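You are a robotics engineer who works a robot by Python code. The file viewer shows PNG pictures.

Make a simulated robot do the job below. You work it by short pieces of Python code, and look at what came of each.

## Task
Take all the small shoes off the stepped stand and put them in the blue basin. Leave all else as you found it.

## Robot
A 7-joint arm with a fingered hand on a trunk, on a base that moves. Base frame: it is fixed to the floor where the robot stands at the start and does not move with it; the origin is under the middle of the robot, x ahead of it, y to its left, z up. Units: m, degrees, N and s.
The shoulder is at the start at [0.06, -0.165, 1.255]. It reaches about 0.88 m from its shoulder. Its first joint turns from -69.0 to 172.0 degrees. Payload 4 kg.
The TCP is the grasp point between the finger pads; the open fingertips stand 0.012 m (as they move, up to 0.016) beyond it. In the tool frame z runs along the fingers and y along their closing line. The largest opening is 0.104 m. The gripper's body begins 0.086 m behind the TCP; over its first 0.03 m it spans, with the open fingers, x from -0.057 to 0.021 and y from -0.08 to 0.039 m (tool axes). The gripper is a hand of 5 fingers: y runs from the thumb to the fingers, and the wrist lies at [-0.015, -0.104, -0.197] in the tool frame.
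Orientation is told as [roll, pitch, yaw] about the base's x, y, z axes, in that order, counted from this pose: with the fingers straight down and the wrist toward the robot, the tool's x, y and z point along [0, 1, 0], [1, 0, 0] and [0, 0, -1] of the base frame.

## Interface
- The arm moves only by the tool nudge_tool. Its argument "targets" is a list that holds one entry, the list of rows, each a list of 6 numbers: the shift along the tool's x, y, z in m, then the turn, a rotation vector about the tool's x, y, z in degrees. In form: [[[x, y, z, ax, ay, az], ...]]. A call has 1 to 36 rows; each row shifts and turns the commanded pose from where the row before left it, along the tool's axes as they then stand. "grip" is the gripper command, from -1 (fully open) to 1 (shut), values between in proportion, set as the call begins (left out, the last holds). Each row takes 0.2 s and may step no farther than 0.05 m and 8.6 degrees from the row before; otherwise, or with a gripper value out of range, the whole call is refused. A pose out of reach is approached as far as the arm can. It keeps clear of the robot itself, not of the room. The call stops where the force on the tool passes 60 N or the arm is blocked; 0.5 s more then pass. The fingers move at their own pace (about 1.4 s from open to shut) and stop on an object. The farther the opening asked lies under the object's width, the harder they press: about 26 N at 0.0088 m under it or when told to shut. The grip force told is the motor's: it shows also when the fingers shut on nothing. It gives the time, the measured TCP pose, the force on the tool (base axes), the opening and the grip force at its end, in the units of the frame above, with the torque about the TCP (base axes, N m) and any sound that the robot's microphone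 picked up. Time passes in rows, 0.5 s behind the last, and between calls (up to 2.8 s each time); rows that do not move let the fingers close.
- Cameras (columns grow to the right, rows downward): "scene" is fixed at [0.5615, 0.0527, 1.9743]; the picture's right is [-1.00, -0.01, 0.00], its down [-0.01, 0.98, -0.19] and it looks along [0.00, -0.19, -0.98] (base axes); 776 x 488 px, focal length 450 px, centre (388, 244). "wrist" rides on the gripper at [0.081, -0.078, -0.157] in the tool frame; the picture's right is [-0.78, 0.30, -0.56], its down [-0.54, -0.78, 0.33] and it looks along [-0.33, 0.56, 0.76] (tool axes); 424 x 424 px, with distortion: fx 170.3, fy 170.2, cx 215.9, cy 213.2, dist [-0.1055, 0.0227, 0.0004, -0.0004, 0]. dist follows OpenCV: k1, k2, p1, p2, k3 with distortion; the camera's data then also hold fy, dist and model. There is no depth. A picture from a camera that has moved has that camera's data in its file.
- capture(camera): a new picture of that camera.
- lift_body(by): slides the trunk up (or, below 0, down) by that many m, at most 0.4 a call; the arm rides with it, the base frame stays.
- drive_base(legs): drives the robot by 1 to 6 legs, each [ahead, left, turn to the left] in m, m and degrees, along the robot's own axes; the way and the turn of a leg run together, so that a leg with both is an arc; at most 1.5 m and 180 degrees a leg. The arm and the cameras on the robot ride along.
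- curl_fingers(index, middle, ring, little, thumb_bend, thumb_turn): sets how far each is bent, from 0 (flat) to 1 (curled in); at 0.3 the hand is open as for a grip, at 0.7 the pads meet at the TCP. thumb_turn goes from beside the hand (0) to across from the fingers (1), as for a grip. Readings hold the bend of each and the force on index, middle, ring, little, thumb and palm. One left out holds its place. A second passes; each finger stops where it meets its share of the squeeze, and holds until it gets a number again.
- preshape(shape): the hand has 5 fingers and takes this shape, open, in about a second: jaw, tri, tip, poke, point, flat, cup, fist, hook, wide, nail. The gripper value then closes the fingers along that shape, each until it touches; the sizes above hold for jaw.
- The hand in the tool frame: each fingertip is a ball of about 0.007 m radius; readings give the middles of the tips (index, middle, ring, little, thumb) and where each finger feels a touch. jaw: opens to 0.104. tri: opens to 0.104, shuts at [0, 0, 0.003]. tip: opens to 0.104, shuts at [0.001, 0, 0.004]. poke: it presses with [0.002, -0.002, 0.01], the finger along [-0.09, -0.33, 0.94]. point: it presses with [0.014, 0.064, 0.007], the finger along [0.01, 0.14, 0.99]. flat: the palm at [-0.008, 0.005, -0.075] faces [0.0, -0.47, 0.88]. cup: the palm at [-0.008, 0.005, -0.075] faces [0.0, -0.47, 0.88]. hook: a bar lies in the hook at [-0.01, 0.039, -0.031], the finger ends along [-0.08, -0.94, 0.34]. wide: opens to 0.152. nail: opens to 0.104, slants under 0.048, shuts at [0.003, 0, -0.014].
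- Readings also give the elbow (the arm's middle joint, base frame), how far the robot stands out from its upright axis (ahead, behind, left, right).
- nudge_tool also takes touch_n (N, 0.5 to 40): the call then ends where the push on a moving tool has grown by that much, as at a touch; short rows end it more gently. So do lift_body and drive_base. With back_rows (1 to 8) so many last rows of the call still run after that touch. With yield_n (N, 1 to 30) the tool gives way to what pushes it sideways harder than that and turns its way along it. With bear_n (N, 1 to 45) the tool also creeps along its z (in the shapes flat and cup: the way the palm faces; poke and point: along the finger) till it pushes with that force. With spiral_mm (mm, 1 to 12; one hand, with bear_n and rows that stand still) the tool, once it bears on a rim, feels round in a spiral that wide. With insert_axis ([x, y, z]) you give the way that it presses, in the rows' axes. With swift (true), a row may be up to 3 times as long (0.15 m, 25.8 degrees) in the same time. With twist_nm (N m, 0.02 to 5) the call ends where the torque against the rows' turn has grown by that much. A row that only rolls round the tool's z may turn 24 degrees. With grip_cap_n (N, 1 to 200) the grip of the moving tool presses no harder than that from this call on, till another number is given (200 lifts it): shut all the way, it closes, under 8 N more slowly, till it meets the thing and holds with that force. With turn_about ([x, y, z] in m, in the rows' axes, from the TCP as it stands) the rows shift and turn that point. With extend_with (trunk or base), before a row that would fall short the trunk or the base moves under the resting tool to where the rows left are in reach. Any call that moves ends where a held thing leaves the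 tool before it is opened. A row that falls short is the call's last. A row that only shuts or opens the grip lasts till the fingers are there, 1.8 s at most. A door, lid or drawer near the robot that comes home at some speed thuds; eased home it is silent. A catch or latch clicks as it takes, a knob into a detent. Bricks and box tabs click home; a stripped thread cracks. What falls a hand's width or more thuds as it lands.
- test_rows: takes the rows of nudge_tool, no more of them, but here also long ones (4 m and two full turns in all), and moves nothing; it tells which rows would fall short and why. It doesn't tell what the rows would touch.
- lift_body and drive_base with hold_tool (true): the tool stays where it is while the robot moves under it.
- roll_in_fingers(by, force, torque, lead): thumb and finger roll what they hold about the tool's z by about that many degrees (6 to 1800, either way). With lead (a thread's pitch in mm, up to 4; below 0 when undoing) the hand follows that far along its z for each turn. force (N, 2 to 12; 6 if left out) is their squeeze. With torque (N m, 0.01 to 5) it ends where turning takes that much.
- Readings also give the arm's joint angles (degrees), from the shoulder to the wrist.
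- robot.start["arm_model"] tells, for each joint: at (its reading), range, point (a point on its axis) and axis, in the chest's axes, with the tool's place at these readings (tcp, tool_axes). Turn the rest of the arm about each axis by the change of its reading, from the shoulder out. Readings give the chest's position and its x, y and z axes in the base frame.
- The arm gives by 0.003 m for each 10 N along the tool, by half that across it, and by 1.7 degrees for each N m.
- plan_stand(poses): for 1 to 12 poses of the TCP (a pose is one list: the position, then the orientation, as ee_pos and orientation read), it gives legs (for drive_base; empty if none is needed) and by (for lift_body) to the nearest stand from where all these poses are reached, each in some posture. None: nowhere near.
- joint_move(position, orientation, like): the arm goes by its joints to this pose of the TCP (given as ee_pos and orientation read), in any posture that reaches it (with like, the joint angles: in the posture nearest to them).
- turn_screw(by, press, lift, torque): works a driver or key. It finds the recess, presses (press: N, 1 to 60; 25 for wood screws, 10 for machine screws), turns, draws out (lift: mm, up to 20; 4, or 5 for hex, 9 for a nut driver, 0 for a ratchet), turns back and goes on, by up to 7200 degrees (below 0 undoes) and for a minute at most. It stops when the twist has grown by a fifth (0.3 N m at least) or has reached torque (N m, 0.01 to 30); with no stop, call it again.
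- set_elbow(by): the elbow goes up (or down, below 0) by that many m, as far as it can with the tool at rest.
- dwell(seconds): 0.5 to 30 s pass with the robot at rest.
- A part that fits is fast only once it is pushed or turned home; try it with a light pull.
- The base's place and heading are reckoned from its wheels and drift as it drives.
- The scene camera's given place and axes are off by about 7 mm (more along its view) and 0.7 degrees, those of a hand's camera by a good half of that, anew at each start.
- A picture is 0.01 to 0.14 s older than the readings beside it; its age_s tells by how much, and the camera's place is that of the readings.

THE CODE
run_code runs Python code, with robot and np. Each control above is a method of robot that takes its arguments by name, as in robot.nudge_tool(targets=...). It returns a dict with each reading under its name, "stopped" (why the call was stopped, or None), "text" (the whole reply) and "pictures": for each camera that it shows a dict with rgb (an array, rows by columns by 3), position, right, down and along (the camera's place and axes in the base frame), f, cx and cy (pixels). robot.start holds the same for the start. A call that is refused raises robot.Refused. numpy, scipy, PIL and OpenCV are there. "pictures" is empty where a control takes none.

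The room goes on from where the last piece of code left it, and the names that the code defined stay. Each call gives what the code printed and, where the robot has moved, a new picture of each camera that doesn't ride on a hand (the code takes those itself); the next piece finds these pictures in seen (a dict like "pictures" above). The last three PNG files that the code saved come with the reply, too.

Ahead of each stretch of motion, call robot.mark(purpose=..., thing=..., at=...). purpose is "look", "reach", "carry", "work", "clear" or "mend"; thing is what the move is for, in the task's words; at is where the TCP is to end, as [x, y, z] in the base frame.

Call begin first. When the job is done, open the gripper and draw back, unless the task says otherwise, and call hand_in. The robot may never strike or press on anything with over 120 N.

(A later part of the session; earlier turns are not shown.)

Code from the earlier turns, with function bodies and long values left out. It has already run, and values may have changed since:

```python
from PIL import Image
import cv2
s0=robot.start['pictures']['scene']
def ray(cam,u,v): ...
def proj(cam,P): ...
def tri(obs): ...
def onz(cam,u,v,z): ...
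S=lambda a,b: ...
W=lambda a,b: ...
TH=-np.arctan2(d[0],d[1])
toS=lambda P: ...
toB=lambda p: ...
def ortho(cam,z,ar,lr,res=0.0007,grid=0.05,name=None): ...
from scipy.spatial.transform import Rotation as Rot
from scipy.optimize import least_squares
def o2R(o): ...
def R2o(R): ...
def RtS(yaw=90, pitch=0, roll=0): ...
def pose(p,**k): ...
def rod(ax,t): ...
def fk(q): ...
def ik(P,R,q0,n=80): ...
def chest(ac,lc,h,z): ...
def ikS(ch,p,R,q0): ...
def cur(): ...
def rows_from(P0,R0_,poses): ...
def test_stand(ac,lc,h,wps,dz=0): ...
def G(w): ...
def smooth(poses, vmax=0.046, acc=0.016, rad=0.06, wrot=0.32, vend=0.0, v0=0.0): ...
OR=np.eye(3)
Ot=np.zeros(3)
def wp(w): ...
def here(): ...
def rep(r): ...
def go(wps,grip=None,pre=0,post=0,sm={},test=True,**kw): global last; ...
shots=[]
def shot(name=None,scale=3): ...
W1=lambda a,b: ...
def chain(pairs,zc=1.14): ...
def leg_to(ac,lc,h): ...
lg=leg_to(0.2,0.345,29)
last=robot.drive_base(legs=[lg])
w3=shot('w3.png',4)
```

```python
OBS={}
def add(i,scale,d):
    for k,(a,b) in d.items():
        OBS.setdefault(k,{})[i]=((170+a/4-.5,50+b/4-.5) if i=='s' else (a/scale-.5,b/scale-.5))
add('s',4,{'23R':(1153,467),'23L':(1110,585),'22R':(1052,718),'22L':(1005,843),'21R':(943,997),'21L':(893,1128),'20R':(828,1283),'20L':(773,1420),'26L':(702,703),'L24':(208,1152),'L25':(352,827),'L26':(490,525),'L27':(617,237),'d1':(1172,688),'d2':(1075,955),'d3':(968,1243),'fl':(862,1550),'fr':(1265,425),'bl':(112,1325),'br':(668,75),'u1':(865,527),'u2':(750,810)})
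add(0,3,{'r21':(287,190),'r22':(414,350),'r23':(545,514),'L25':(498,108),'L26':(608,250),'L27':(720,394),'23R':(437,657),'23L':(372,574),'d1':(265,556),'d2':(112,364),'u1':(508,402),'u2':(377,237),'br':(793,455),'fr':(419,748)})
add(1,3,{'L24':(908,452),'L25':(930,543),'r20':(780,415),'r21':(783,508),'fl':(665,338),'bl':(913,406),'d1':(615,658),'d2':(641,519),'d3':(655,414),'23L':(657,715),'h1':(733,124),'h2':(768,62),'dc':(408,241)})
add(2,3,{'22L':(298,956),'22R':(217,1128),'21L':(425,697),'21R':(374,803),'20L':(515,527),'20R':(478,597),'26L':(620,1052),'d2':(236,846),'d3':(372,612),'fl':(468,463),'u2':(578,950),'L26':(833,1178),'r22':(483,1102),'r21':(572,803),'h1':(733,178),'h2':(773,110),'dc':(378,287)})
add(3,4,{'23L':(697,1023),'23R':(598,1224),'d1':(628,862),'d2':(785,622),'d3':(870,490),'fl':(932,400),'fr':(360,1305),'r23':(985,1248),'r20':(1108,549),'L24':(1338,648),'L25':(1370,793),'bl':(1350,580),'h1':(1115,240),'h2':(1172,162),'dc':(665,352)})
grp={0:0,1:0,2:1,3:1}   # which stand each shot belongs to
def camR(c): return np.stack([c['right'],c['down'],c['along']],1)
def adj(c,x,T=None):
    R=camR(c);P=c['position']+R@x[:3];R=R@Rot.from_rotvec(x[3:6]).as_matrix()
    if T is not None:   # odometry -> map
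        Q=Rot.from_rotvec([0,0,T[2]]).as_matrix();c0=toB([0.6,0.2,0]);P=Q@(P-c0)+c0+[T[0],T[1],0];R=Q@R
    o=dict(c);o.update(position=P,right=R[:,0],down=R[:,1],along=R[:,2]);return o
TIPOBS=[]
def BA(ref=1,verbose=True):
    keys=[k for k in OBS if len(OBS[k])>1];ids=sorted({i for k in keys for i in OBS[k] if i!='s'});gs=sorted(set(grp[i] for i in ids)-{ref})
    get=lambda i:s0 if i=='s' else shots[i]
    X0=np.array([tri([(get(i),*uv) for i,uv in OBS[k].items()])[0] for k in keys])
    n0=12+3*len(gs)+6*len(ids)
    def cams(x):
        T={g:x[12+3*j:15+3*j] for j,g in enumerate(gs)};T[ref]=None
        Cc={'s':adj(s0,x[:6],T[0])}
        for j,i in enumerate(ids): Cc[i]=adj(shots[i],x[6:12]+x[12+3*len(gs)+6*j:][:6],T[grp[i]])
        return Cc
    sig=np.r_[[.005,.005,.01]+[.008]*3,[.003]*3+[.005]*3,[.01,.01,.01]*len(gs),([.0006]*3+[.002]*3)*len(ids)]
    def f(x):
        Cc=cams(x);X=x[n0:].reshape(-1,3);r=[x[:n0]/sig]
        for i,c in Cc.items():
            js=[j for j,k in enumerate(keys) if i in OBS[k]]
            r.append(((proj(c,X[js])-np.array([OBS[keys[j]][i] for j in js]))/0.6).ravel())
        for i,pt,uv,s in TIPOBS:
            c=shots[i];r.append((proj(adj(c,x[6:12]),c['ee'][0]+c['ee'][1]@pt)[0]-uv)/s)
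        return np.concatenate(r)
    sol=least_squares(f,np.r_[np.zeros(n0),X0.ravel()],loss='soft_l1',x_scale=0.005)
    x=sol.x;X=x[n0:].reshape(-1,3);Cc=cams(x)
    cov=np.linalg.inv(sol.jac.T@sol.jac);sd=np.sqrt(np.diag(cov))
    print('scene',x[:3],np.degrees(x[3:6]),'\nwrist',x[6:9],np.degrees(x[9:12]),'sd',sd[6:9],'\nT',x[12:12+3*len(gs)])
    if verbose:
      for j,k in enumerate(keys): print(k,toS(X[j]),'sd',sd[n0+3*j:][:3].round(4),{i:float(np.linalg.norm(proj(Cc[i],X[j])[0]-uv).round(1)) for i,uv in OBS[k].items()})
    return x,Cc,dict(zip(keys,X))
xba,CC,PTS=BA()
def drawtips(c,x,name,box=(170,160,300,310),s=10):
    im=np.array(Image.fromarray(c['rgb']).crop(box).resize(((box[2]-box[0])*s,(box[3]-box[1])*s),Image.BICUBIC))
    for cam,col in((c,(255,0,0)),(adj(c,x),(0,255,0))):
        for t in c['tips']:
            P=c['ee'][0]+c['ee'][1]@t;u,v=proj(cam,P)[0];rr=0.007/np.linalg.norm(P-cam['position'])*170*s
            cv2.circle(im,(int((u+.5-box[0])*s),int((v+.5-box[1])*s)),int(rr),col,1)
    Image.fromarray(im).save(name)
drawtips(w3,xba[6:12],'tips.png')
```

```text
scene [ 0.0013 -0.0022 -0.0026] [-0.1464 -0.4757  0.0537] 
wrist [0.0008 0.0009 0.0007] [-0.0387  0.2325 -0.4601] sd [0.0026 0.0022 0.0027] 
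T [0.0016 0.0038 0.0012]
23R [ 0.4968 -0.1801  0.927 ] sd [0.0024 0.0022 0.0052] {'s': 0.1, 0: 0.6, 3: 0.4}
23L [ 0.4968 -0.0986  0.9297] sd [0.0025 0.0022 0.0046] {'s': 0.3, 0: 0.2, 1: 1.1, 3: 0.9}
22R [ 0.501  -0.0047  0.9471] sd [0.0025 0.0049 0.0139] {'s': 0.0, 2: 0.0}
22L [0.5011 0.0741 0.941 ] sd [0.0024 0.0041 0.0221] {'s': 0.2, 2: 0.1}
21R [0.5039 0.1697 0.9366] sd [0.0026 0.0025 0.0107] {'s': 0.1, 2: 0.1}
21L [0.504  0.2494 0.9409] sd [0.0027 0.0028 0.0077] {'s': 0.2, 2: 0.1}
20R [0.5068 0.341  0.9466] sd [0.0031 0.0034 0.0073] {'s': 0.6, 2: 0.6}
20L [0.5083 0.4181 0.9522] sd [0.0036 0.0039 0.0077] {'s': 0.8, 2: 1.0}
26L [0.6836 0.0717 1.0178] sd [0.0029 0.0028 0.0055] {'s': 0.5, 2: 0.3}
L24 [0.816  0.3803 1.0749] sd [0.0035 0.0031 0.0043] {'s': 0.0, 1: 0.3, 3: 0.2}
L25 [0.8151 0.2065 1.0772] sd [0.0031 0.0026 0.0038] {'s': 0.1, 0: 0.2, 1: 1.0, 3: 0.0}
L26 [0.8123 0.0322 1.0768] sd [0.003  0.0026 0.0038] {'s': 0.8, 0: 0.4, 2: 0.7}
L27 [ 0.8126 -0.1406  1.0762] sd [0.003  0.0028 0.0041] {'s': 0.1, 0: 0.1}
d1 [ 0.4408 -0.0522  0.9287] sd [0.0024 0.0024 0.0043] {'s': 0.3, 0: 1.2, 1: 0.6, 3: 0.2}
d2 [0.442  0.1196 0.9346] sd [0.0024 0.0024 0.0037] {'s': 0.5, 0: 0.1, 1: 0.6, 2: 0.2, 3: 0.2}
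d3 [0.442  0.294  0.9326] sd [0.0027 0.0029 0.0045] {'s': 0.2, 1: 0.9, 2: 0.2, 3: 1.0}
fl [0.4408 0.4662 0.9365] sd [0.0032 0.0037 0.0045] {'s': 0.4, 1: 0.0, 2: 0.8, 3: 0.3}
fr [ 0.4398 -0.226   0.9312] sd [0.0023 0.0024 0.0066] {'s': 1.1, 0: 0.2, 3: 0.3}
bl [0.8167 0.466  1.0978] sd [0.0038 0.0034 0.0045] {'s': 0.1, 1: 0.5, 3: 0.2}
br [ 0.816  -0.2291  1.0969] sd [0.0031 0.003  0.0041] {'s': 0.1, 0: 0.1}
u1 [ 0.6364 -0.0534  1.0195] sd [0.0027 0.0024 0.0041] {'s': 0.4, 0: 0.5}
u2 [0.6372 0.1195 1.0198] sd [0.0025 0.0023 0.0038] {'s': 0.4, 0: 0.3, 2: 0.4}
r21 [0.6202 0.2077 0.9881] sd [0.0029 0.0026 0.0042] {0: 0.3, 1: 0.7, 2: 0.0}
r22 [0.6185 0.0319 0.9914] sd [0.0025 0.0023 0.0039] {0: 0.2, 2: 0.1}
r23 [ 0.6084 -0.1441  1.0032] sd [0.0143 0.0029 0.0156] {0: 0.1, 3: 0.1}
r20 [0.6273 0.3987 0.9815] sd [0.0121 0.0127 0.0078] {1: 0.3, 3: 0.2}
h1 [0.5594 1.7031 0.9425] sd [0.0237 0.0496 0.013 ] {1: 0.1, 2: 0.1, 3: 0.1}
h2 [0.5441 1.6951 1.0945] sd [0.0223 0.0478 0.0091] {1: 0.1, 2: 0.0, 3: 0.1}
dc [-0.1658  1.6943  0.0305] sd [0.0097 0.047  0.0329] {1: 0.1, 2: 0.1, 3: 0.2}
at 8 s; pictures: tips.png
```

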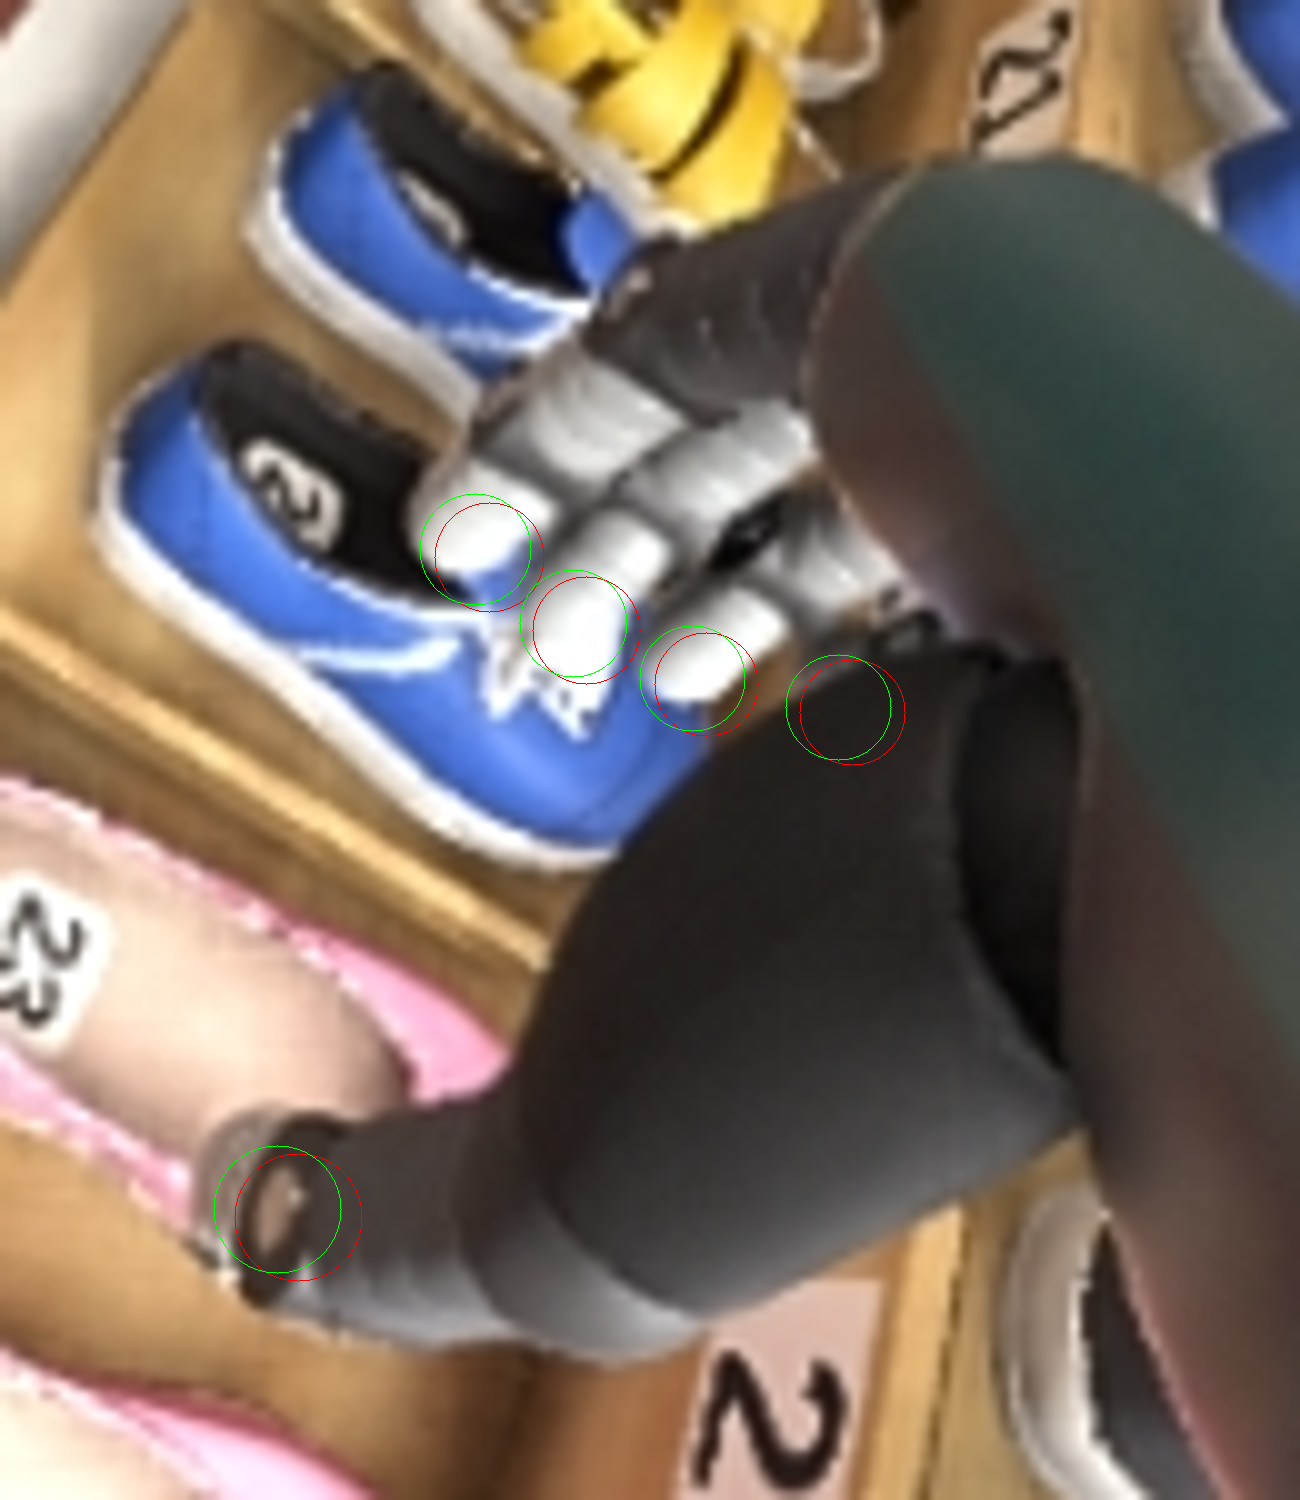

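```python
for j,(a,b) in {0:(465,528),1:(570,608),2:(688,660),4:(255,1195)}.items():
    TIPOBS.append((3,w3['tips'][j],np.array([170+a/10-.5,160+b/10-.5]),1.2))
xba,CC,PTS=BA(verbose=False)
for k in ['23L','23R','d1','d2','d3','fl','fr','u1','u2','bl','br']: print(k,toS(PTS[k]))
a1=ortho(CC['s'],0.93,(0.42,0.63),(-0.25,0.15),res=0.00033,grid=0.02)
a2=ortho(CC[3],0.93,(0.42,0.63),(-0.25,0.15),res=0.00033,grid=0.02)
Image.fromarray(np.vstack([a1,a2])).save('o1.png')
a1=ortho(CC['s'],1.018,(0.62,0.83),(-0.25,0.15),res=0.00033,grid=0.02)
a2=ortho(CC[2],1.018,(0.62,0.83),(-0.25,0.15),res=0.00033,grid=0.02)
Image.fromarray(np.vstack([a1,a2])).save('o2.png')
a1=ortho(CC['s'],1.0,(0.54,1.0),(0.45,1.1),res=0.0008)
a2=ortho(CC[2],1.0,(0.54,1.0),(0.45,1.1),res=0.0008)
a3=ortho(CC['s'],0.913,(0.54,1.0),(0.45,1.1),res=0.0008)
a4=ortho(CC[2],0.913,(0.54,1.0),(0.45,1.1),res=0.0008)
Image.fromarray(np.vstack([np.hstack([a1,a2]),np.hstack([a3,a4])])).save('o3.png')
```

```text
scene [ 0.0014 -0.0032 -0.001 ] [-0.078  -0.4515  0.0823] 
wrist [0.0021 0.0029 0.0017] [-0.0503  0.1924 -0.4455] sd [0.0011 0.001  0.0023] 
T [0.0037 0.0045 0.0018]
23L [ 0.4988 -0.0995  0.9294]
23R [ 0.4988 -0.1808  0.9267]
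d1 [ 0.443  -0.0531  0.9287]
d2 [0.4441 0.1186 0.9342]
d3 [0.4442 0.2929 0.9321]
fl [0.4431 0.4649 0.9359]
fr [ 0.4419 -0.2267  0.9305]
u1 [ 0.6385 -0.0542  1.0188]
u2 [0.6392 0.1186 1.0192]
bl [0.8186 0.465  1.0966]
br [ 0.8181 -0.23    1.0961]
at 8 s; pictures: o1.png, o2.png, o3.png
```

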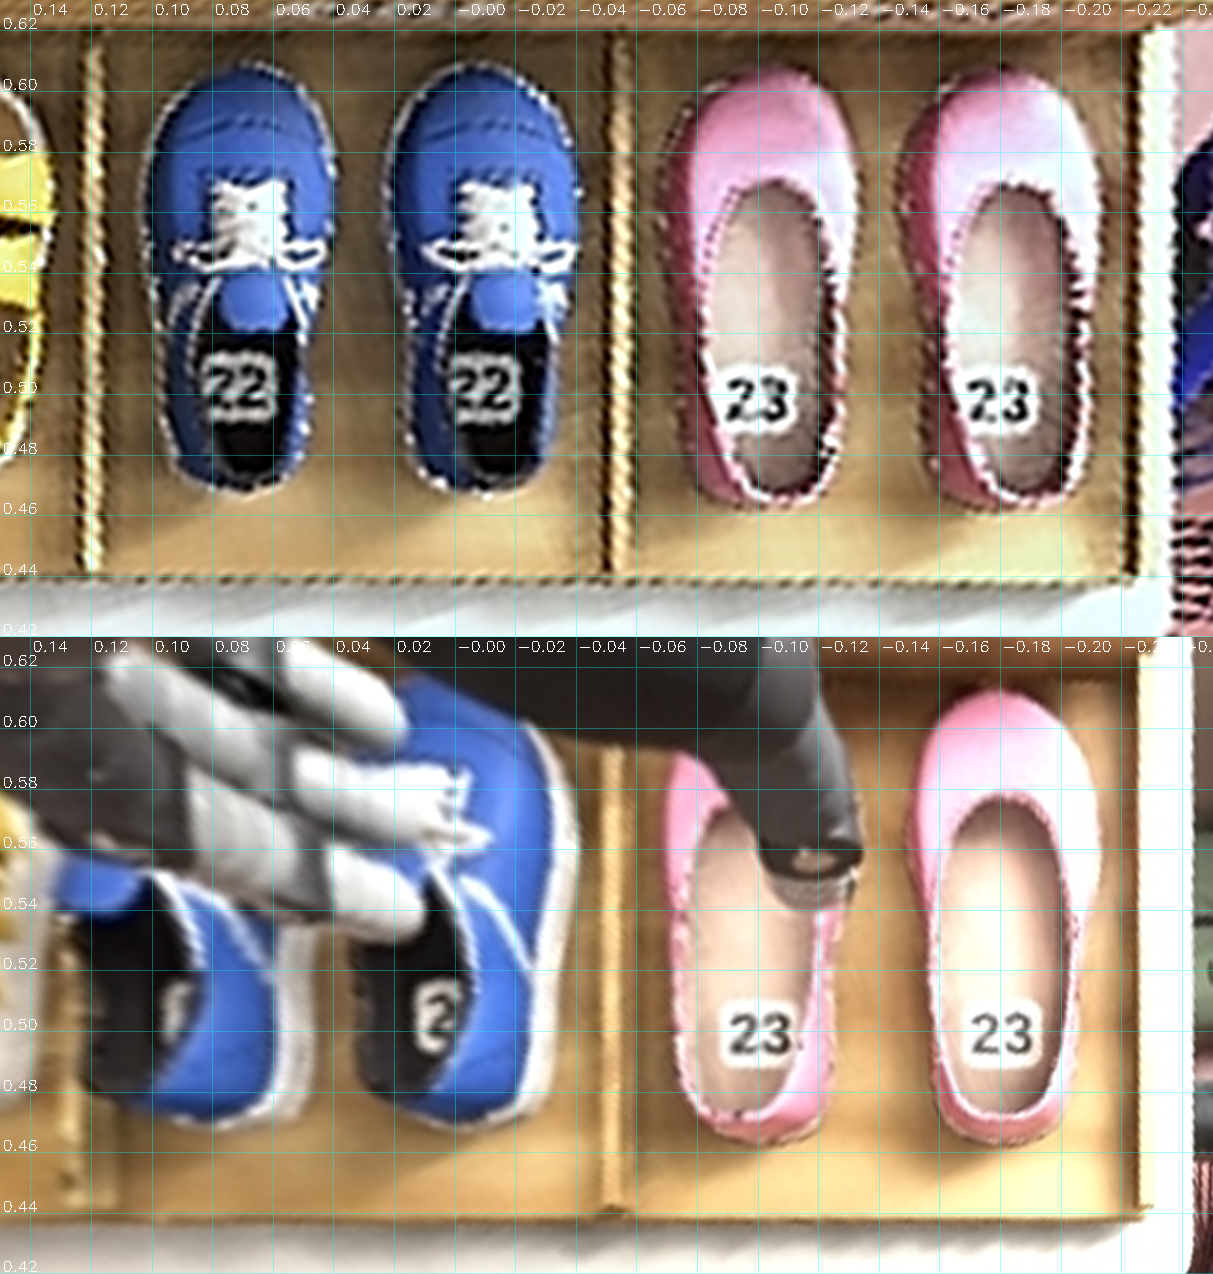

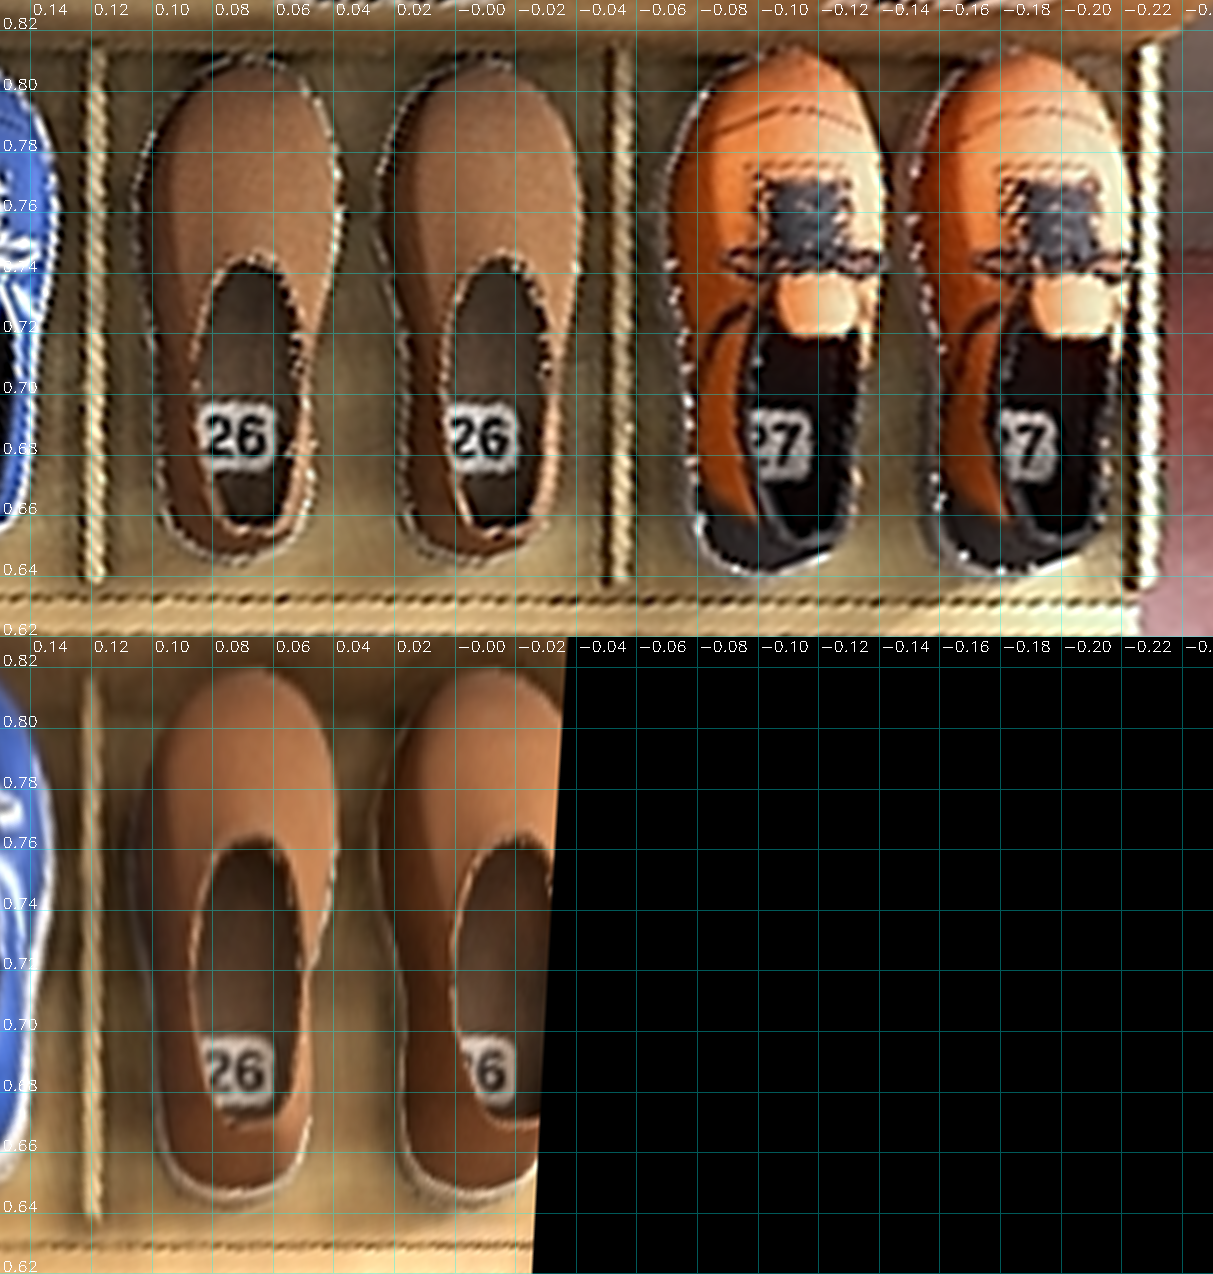

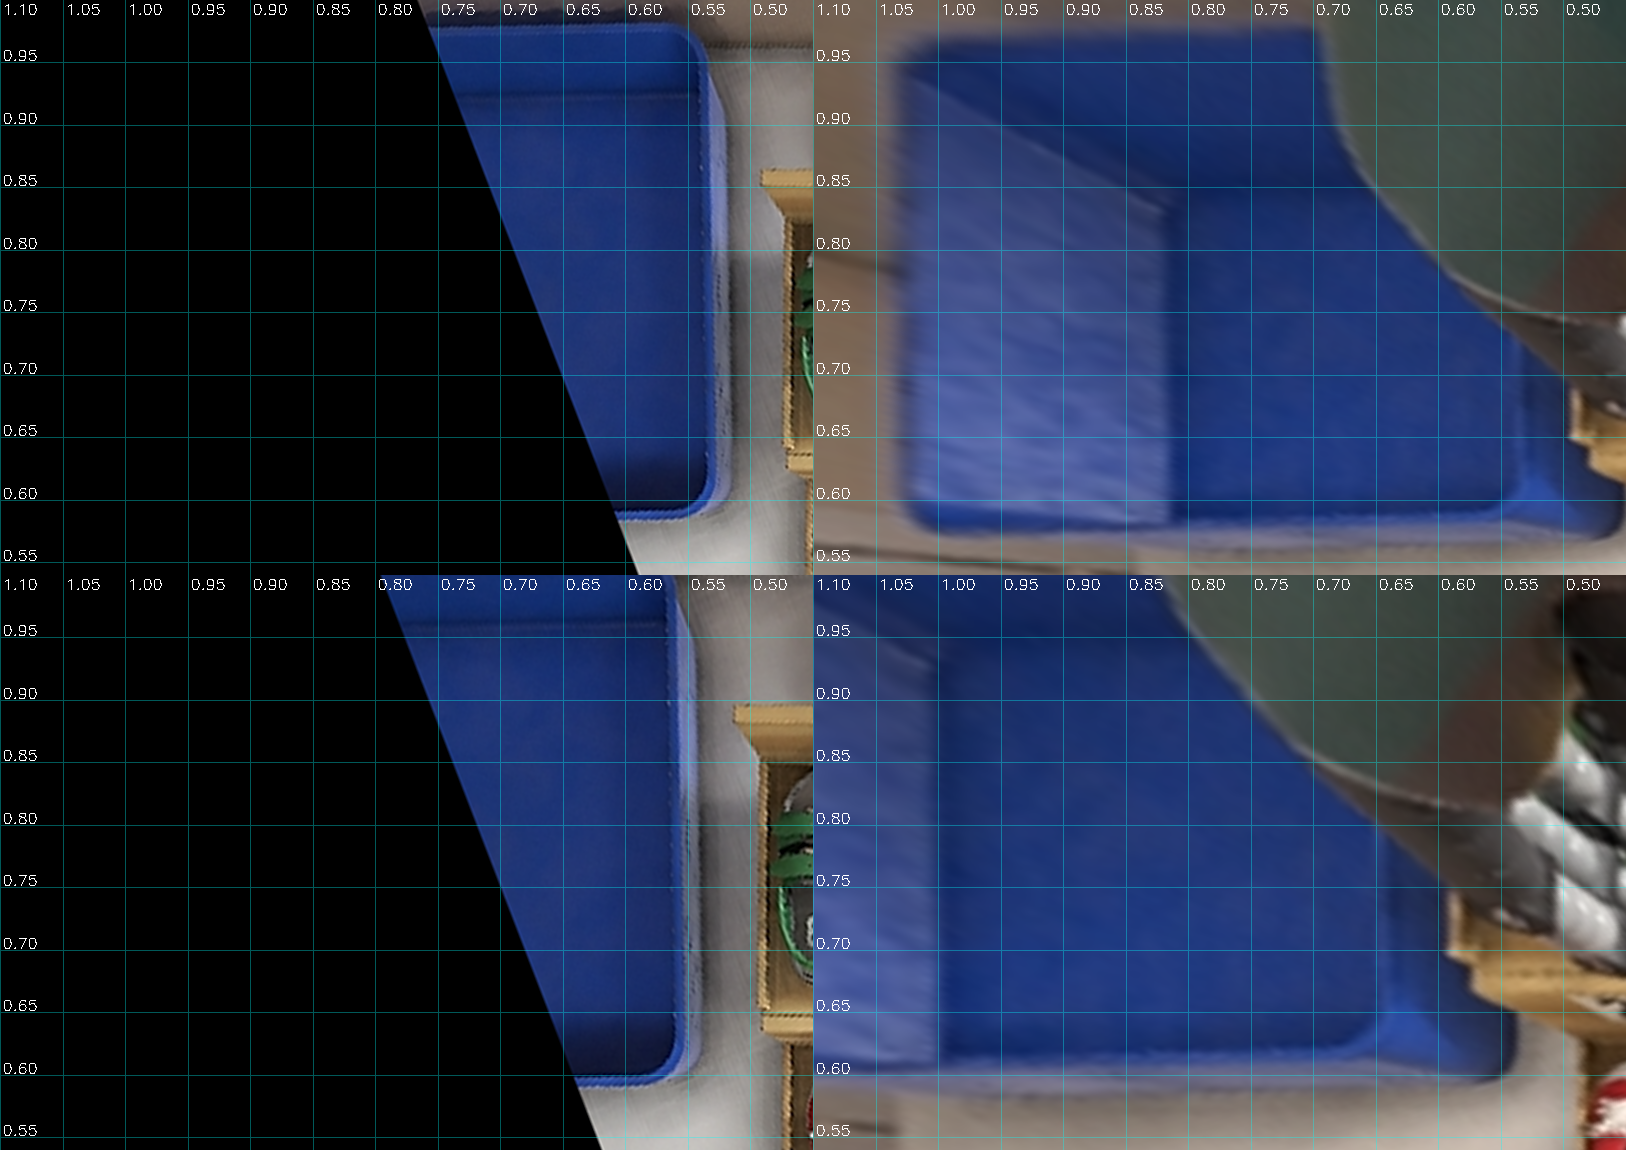

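```python
go([[0.502,-0.101,0.975,90,0,0]],grip=G(0.060))
r=go([[0.502,-0.101,0.938,90,0,0]],touch_n=4,sm=dict(vmax=0.01,acc=0.01))
print(r['fingertips'])
w4=shot('w4.png')
```

```text
t 9.5 stop None | S [ 0.5026 -0.1005  0.9723] [90.1 -0.5  0.1] | F [0.3, 0.2, -0.2] T [-0.03, -0.01, 0.0] w 0.0589 gf 0.1 ff [0.1, 0.1, 0.1, 0.1, 0.1, 0.1] | q [96.0, 142.6, -103.1, 93.6, 119.2, -93.4, -110.8] elb [ 0.22 -0.08  1.22]
   extra {"joints allow a turn about the tool's z of": [50.0, -80.0]}
t 11.3 stop None | S [ 0.5011 -0.101   0.9407] [90.1  0.1 -0.2] | F [1.0, -0.2, 0.0] T [-0.02, -0.01, -0.01] w 0.0589 gf 0.1 ff [0.0, 0.0, 0.0, 0.0, 0.1, 0.0] | q [98.4, 141.8, -108.3, 91.8, 117.1, -90.7, -112.8] elb [ 0.23 -0.08  1.21]
   extra {"joints allow a turn about the tool's z of": [60.0, -80.0]}
[[0.0063, 0.0367, 0.0041], [-0.0108, 0.0367, 0.0042], [-0.0267, 0.0385, 0.0], [-0.0427, 0.0391, -0.012], [0.0003, -0.038, 0.003]]
at 11 s; pictures: scene, w4.png
```

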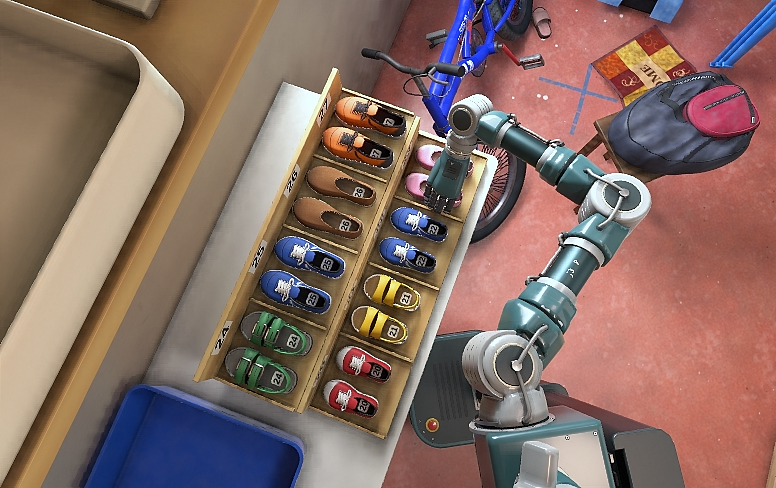

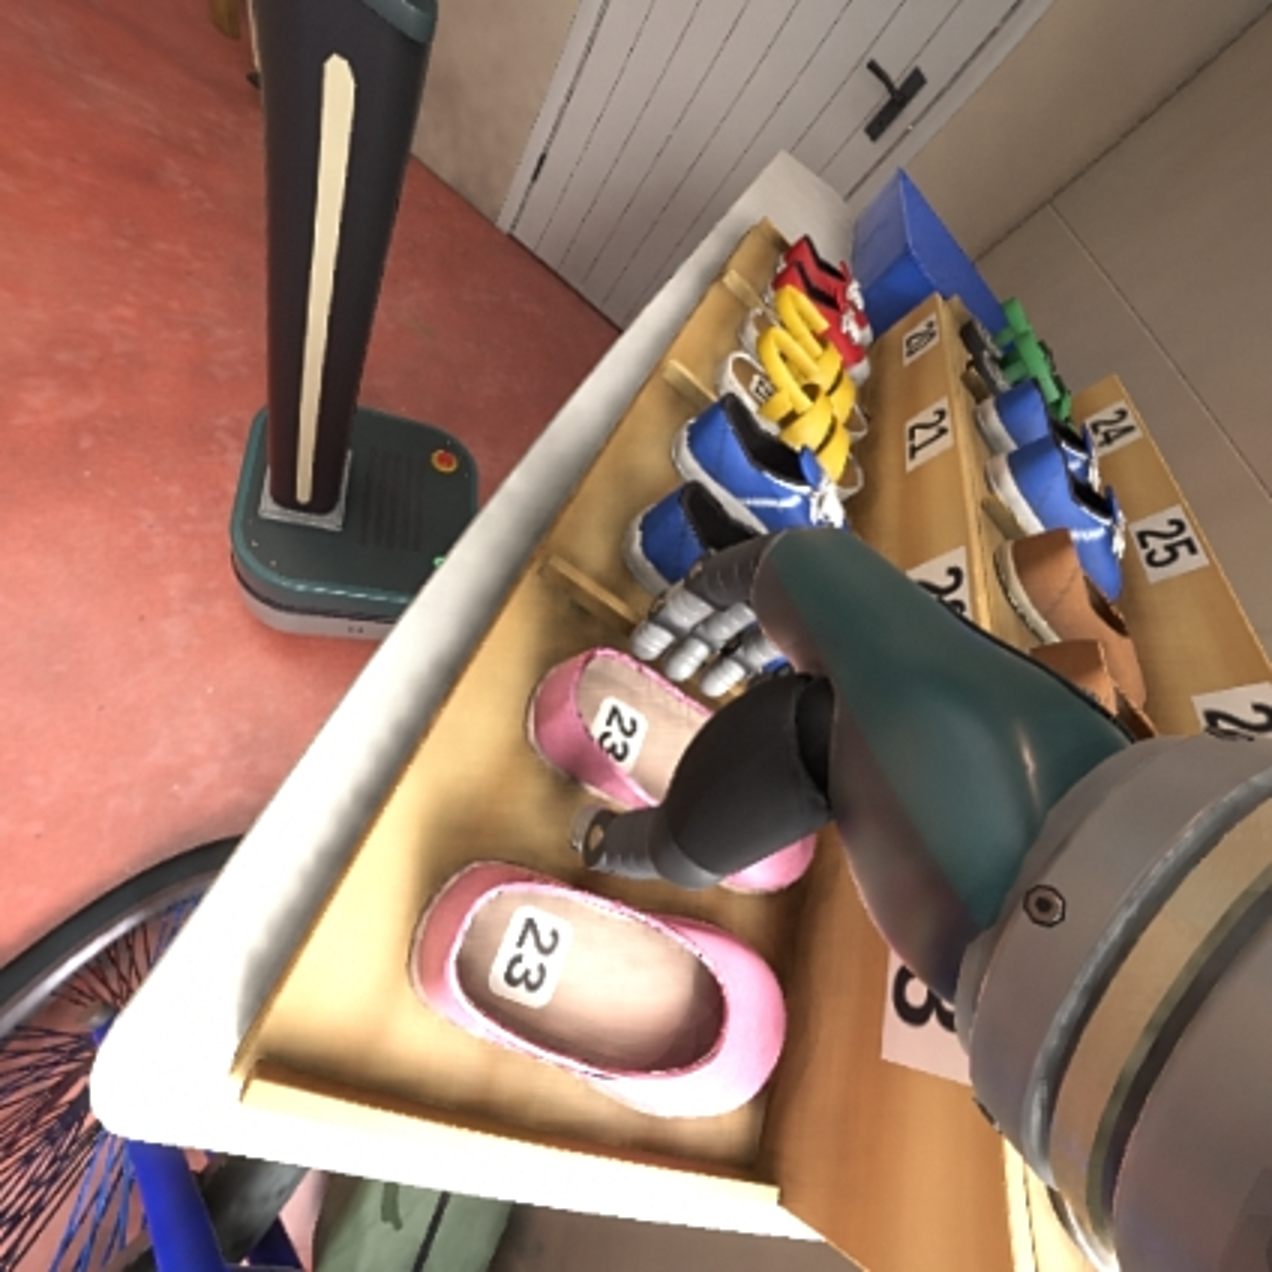

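```python
add(4,3,{'23L':(617,732),'23R':(532,955),'d1':(552,562),'d2':(672,362),'d3':(730,271),'fl':(765,218),'fr':(250,1078),'r21':(927,435),'r20':(920,340),'L24':(1108,428),'L25':(1167,545),'bl':(1115,376),'h1':(877,140),'h2':(918,68),'dc':(512,233),'heel23':(457,942),'vamp23':(724,1010),'sf':(236,1062)})
add(3,4,{'heel23':(517,1180),'vamp23':(782,1275),'sf':(351,1297)})
add('s',4,{'heel23':(1214,478),'vamp23':(1050,427)})
add(0,6,{'heel23':(830,1345),'vamp23':(1015,1205)})
grp[4]=1
xba,CC,PTS=BA()
a1=ortho(CC[4],0.925,(0.42,0.63),(-0.25,0.15),res=0.00033,grid=0.02,name='o1.png')
```

```text
scene [ 0.0003 -0.0032 -0.0022] [-0.0277 -0.3812 -0.0367] 
wrist [0.002  0.0024 0.0018] [-0.167   0.2129 -0.4892] sd [0.001  0.001  0.0022] 
T [0.0042 0.0046 0.0014]
23R [ 0.4991 -0.1813  0.9285] sd [0.0018 0.0013 0.0037] {'s': 0.2, 0: 0.9, 3: 0.2, 4: 0.2}
23L [ 0.499  -0.1004  0.9287] sd [0.0019 0.0012 0.003 ] {'s': 0.3, 0: 0.1, 1: 1.2, 3: 1.1, 4: 0.3}
22R [ 0.5035 -0.0076  0.9427] sd [0.002  0.0045 0.0136] {'s': 0.1, 2: 0.0}
22L [0.5035 0.0721 0.9376] sd [0.0018 0.0037 0.0217] {'s': 0.3, 2: 0.2}
21R [0.5062 0.1681 0.9364] sd [0.002  0.0016 0.0101] {'s': 0.0, 2: 0.0}
21L [0.5063 0.2477 0.9404] sd [0.0022 0.002  0.0071] {'s': 0.2, 2: 0.1}
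20R [0.509  0.3394 0.9455] sd [0.0026 0.0026 0.0066] {'s': 0.5, 2: 0.6}
20L [0.5105 0.4167 0.9506] sd [0.0031 0.0031 0.0069] {'s': 0.7, 2: 0.9}
26L [0.6865 0.07   1.0162] sd [0.0025 0.0022 0.0048] {'s': 0.5, 2: 0.3}
L24 [0.8184 0.3799 1.0723] sd [0.003  0.0025 0.0031] {'s': 0.2, 1: 0.1, 3: 0.5, 4: 0.8}
L25 [0.8184 0.2054 1.0751] sd [0.0026 0.002  0.0026] {'s': 0.3, 0: 0.3, 1: 0.8, 3: 0.2, 4: 0.5}
L26 [0.8154 0.0307 1.0757] sd [0.0027 0.0021 0.0028] {'s': 1.0, 0: 0.5, 2: 0.8}
L27 [ 0.816  -0.1421  1.0748] sd [0.0027 0.0021 0.0032] {'s': 0.2, 0: 0.3}
d1 [ 0.4439 -0.0538  0.9306] sd [0.0018 0.0015 0.0029] {'s': 0.5, 0: 0.6, 1: 0.8, 3: 0.8, 4: 0.6}
d2 [0.4441 0.1179 0.934 ] sd [0.0017 0.0014 0.0024] {'s': 0.4, 0: 0.3, 1: 0.9, 2: 0.3, 3: 0.0, 4: 0.6}
d3 [0.4441 0.2921 0.9325] sd [0.0021 0.002  0.0029] {'s': 0.2, 1: 0.8, 2: 0.2, 3: 1.3, 4: 0.5}
fl [0.4434 0.4647 0.9347] sd [0.0027 0.0027 0.0031] {'s': 0.7, 1: 0.2, 2: 0.8, 3: 0.2, 4: 0.0}
fr [ 0.4422 -0.2273  0.9306] sd [0.0016 0.0016 0.0046] {'s': 1.6, 0: 0.2, 3: 0.2, 4: 0.1}
bl [0.8194 0.4653 1.0955] sd [0.0032 0.0027 0.0031] {'s': 0.0, 1: 0.5, 3: 0.1, 4: 0.1}
br [ 0.8197 -0.2308  1.0955] sd [0.0028 0.0023 0.0032] {'s': 0.1, 0: 0.1}
u1 [ 0.6391 -0.0548  1.0187] sd [0.0022 0.0016 0.0031] {'s': 0.3, 0: 0.3}
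u2 [0.6397 0.1181 1.0186] sd [0.002  0.0014 0.0027] {'s': 0.3, 0: 0.2, 2: 0.4}
r21 [0.623  0.2064 0.9863] sd [0.0022 0.0017 0.0026] {0: 0.4, 1: 0.6, 2: 0.1, 4: 0.1}
r22 [0.6207 0.0303 0.9907] sd [0.002  0.0015 0.0028] {0: 0.2, 2: 0.2}
r23 [ 0.6083 -0.146   1.0053] sd [0.0136 0.0023 0.0149] {0: 0.1, 3: 0.1}
r20 [0.6245 0.3854 0.9855] sd [0.0073 0.008  0.004 ] {1: 0.4, 3: 0.6, 4: 0.2}
h1 [0.5644 1.6966 0.9391] sd [0.0186 0.0391 0.0102] {1: 0.4, 2: 0.1, 3: 0.3, 4: 1.9}
h2 [0.5466 1.697  1.0885] sd [0.0163 0.0347 0.007 ] {1: 0.3, 2: 0.2, 3: 0.1, 4: 0.9}
dc [-0.156   1.6762  0.0379] sd [0.0089 0.0412 0.0279] {1: 0.4, 2: 0.2, 3: 0.1, 4: 0.6}
heel23 [ 0.4659 -0.1838  0.9573] sd [0.0018 0.0013 0.0042] {4: 0.6, 3: 5.4, 's': 3.2, 0: 0.4}
vamp23 [ 0.5672 -0.1771  0.9442] sd [0.0023 0.0014 0.0031] {4: 0.3, 3: 1.8, 's': 0.3, 0: 1.0}
sf [ 0.4385 -0.2275  0.9221] sd [0.0016 0.0024 0.0082] {4: 0.2, 3: 0.4}
at 11 s; pictures: o1.png
```

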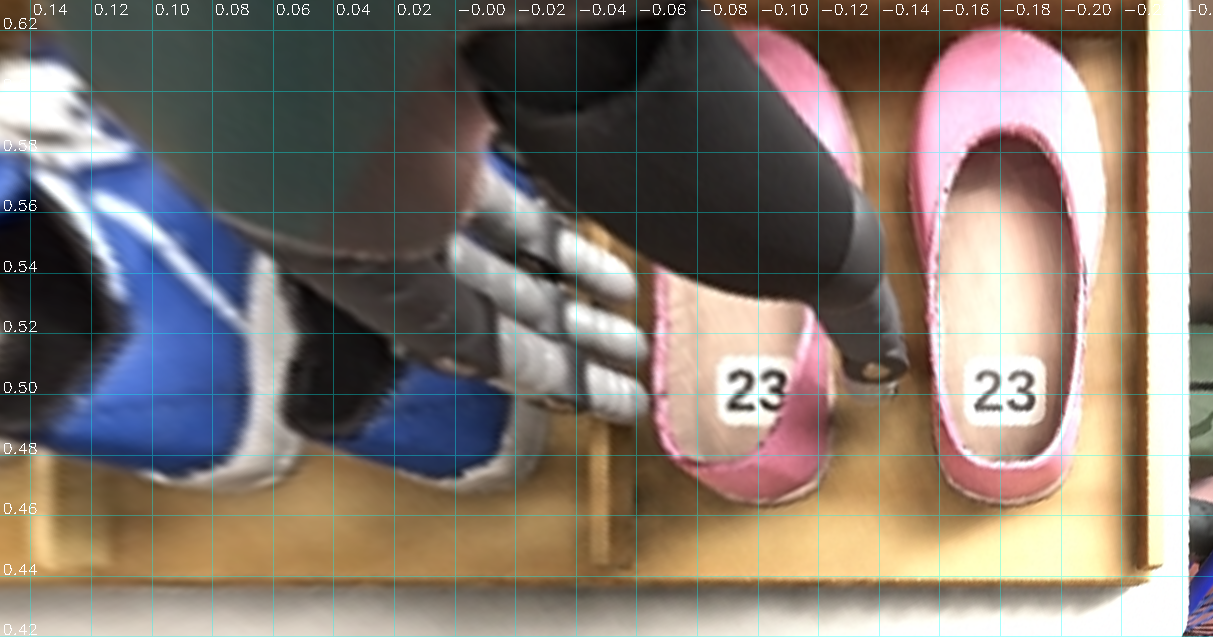

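```python
CMD=cur()
def go(wps,grip=None,pre=0,post=0,sm={},test=True,**kw):
    global last,CMD
    P,R=cur()
    if np.linalg.norm(P-CMD[0])>0.005: print('   (resync',P-CMD[0],')');CMD=(P,R)
    ps=smooth([CMD]+[wp(w) for w in wps],**sm)
    rows=[[0.]*6]*pre+rows_from(*CMD,ps)+[[0.]*6]*post
    if test:
        t=robot.test_rows(targets=[rows])['text']
        if not t.startswith('every row'): raise RuntimeError(t)
    if grip is not None: kw['grip']=grip
    last=robot.nudge_tool(targets=[rows],**kw)
    CMD=cur() if last['stopped'] else ps[-1]
    rep(last);return last
def still(grip,n=1,**kw):
    global last
    last=robot.nudge_tool(targets=[[[0.]*6]*n],grip=grip,**kw);rep(last);return last
r=still(1,grip_cap_n=12)
print(r['fingertips'],r['bend'])
```

```text
t 12.6 stop None | S [ 0.501  -0.1009  0.941 ] [90.1  0.1 -0.2] | F [0.0, -0.1, -1.0] T [0.02, 0.01, 0.01] w 0.0394 gf 11.7 ff [1.5, 1.9, 0.6, 0.0, 4.3, 0.1] | q [98.4, 141.8, -108.3, 91.8, 117.2, -90.7, -112.8] elb [ 0.23 -0.08  1.21]
   extra {'mean force': [-0.08, 0.23, 0.24], 'touch': [[0.0046, 0.0188, 0.0057], [-0.0119, 0.021, 0.0053], [-0.0282, 0.0233, 0.0027], None, [0.0002, -0.0237, 0.0045]], "joints allow a turn about the tool's z of": [60.0, -80.0]}
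[[0.0061, 0.0239, 0.0044], [-0.011, 0.0266, 0.0043], [-0.0262, 0.0274, -0.0003], [-0.0422, 0.0227, -0.0122], [-0.0003, -0.0298, 0.0037]] [0.57, 0.55, 0.54, 0.6, 0.54, 1.0]
at 13 s; pictures: scene
```

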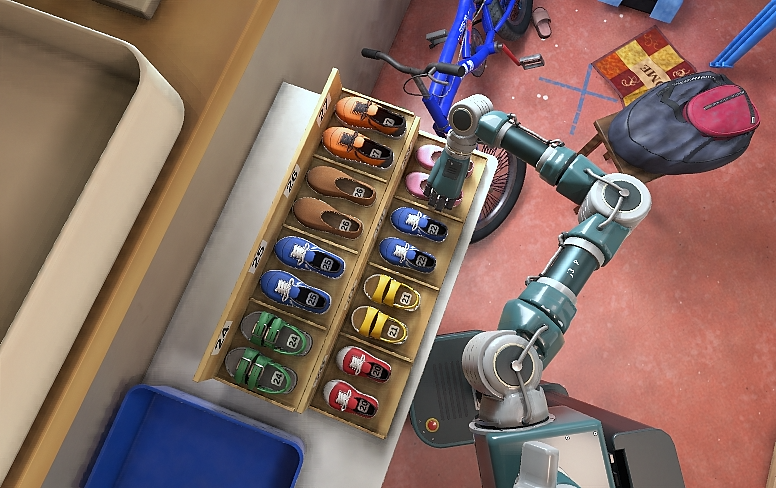

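```python
def B(p): return [round(float(x),3) for x in OR@toB(p[:3])+Ot]
robot.mark(purpose='carry',thing='left pink shoe (size 23) to the blue basin',at=B([0.655,0.606,0.935]))
r=go([[0.496,-0.101,1.02,90,0,0]],sm=dict(acc=0.012))
w5=shot('w5.png')
```

```text
t 14.1 stop None | S [ 0.4952 -0.1007  1.018 ] [90.1  0.2 -0.2] | F [0.1, 0.2, -0.5] T [0.02, 0.03, -0.01] w 0.0384 gf 12.1 ff [6.6, 3.6, 0.0, 0.0, 10.4, 0.1] | q [89.3, 143.6, -95.8, 95.5, 124.5, -96.1, -109.0] elb [ 0.21 -0.08  1.25]
   extra {'touch': [[0.0052, 0.0194, 0.0055], [-0.0107, 0.021, 0.0041], None, None, [0.0004, -0.024, 0.0036]], "joints allow a turn about the tool's z of": [30.0, -80.0]}
at 14 s; pictures: scene, w5.png
```

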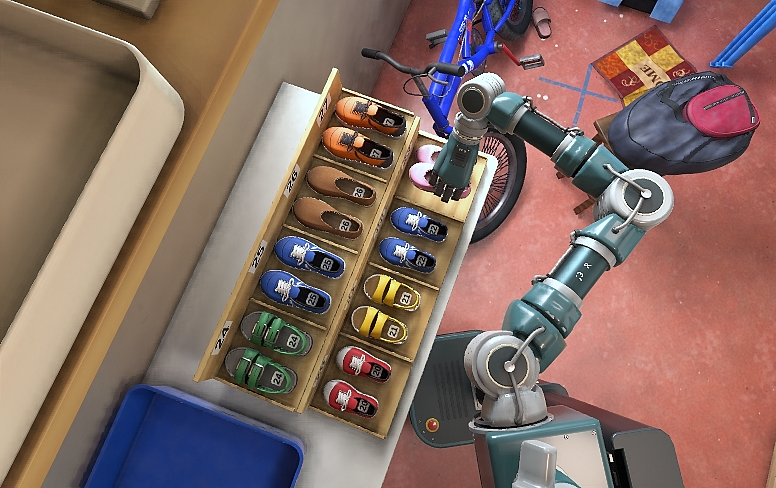

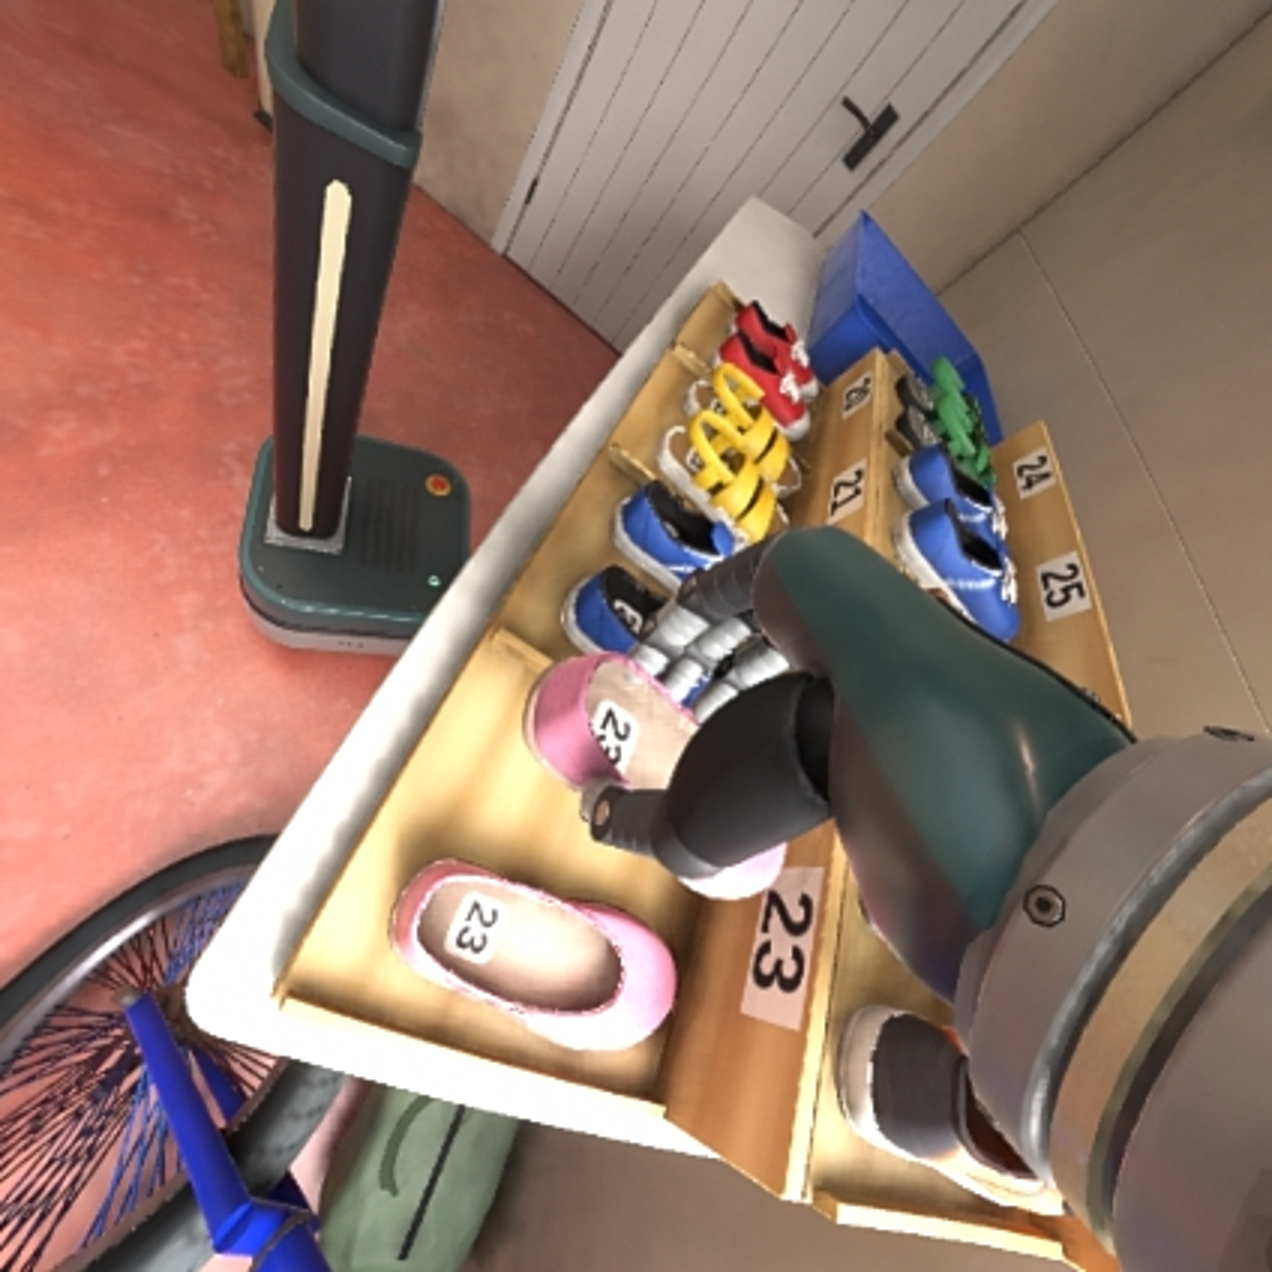

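```python
r=go([[0.496,-0.09,1.14,90,0,0,0.08],[0.658,0.612,1.14,90,0,0,0.08],[0.658,0.612,1.02,90,0,0]])
w6=shot('w6.png',4)
```

```text
t 19.0 stop None | S [0.6617 0.6149 1.0163] [90.   0.2 -0.2] | F [-0.5, 0.9, -1.4] T [0.02, 0.03, 0.0] w 0.0365 gf 12.1 ff [6.4, 3.1, 0.1, 0.0, 9.7, 0.0] | q [66.4, 37.7, -66.4, 105.1, 73.5, -66.0, 0.9] elb [0.66 0.2  1.15]
   extra {'touch': [[0.0066, 0.0191, 0.0048], [-0.0109, 0.0218, 0.0045], None, None, [0.0004, -0.0237, 0.0042]], "joints allow a turn about the tool's z of": [160.0, -170.0]}
at 19 s; pictures: scene, w6.png
```

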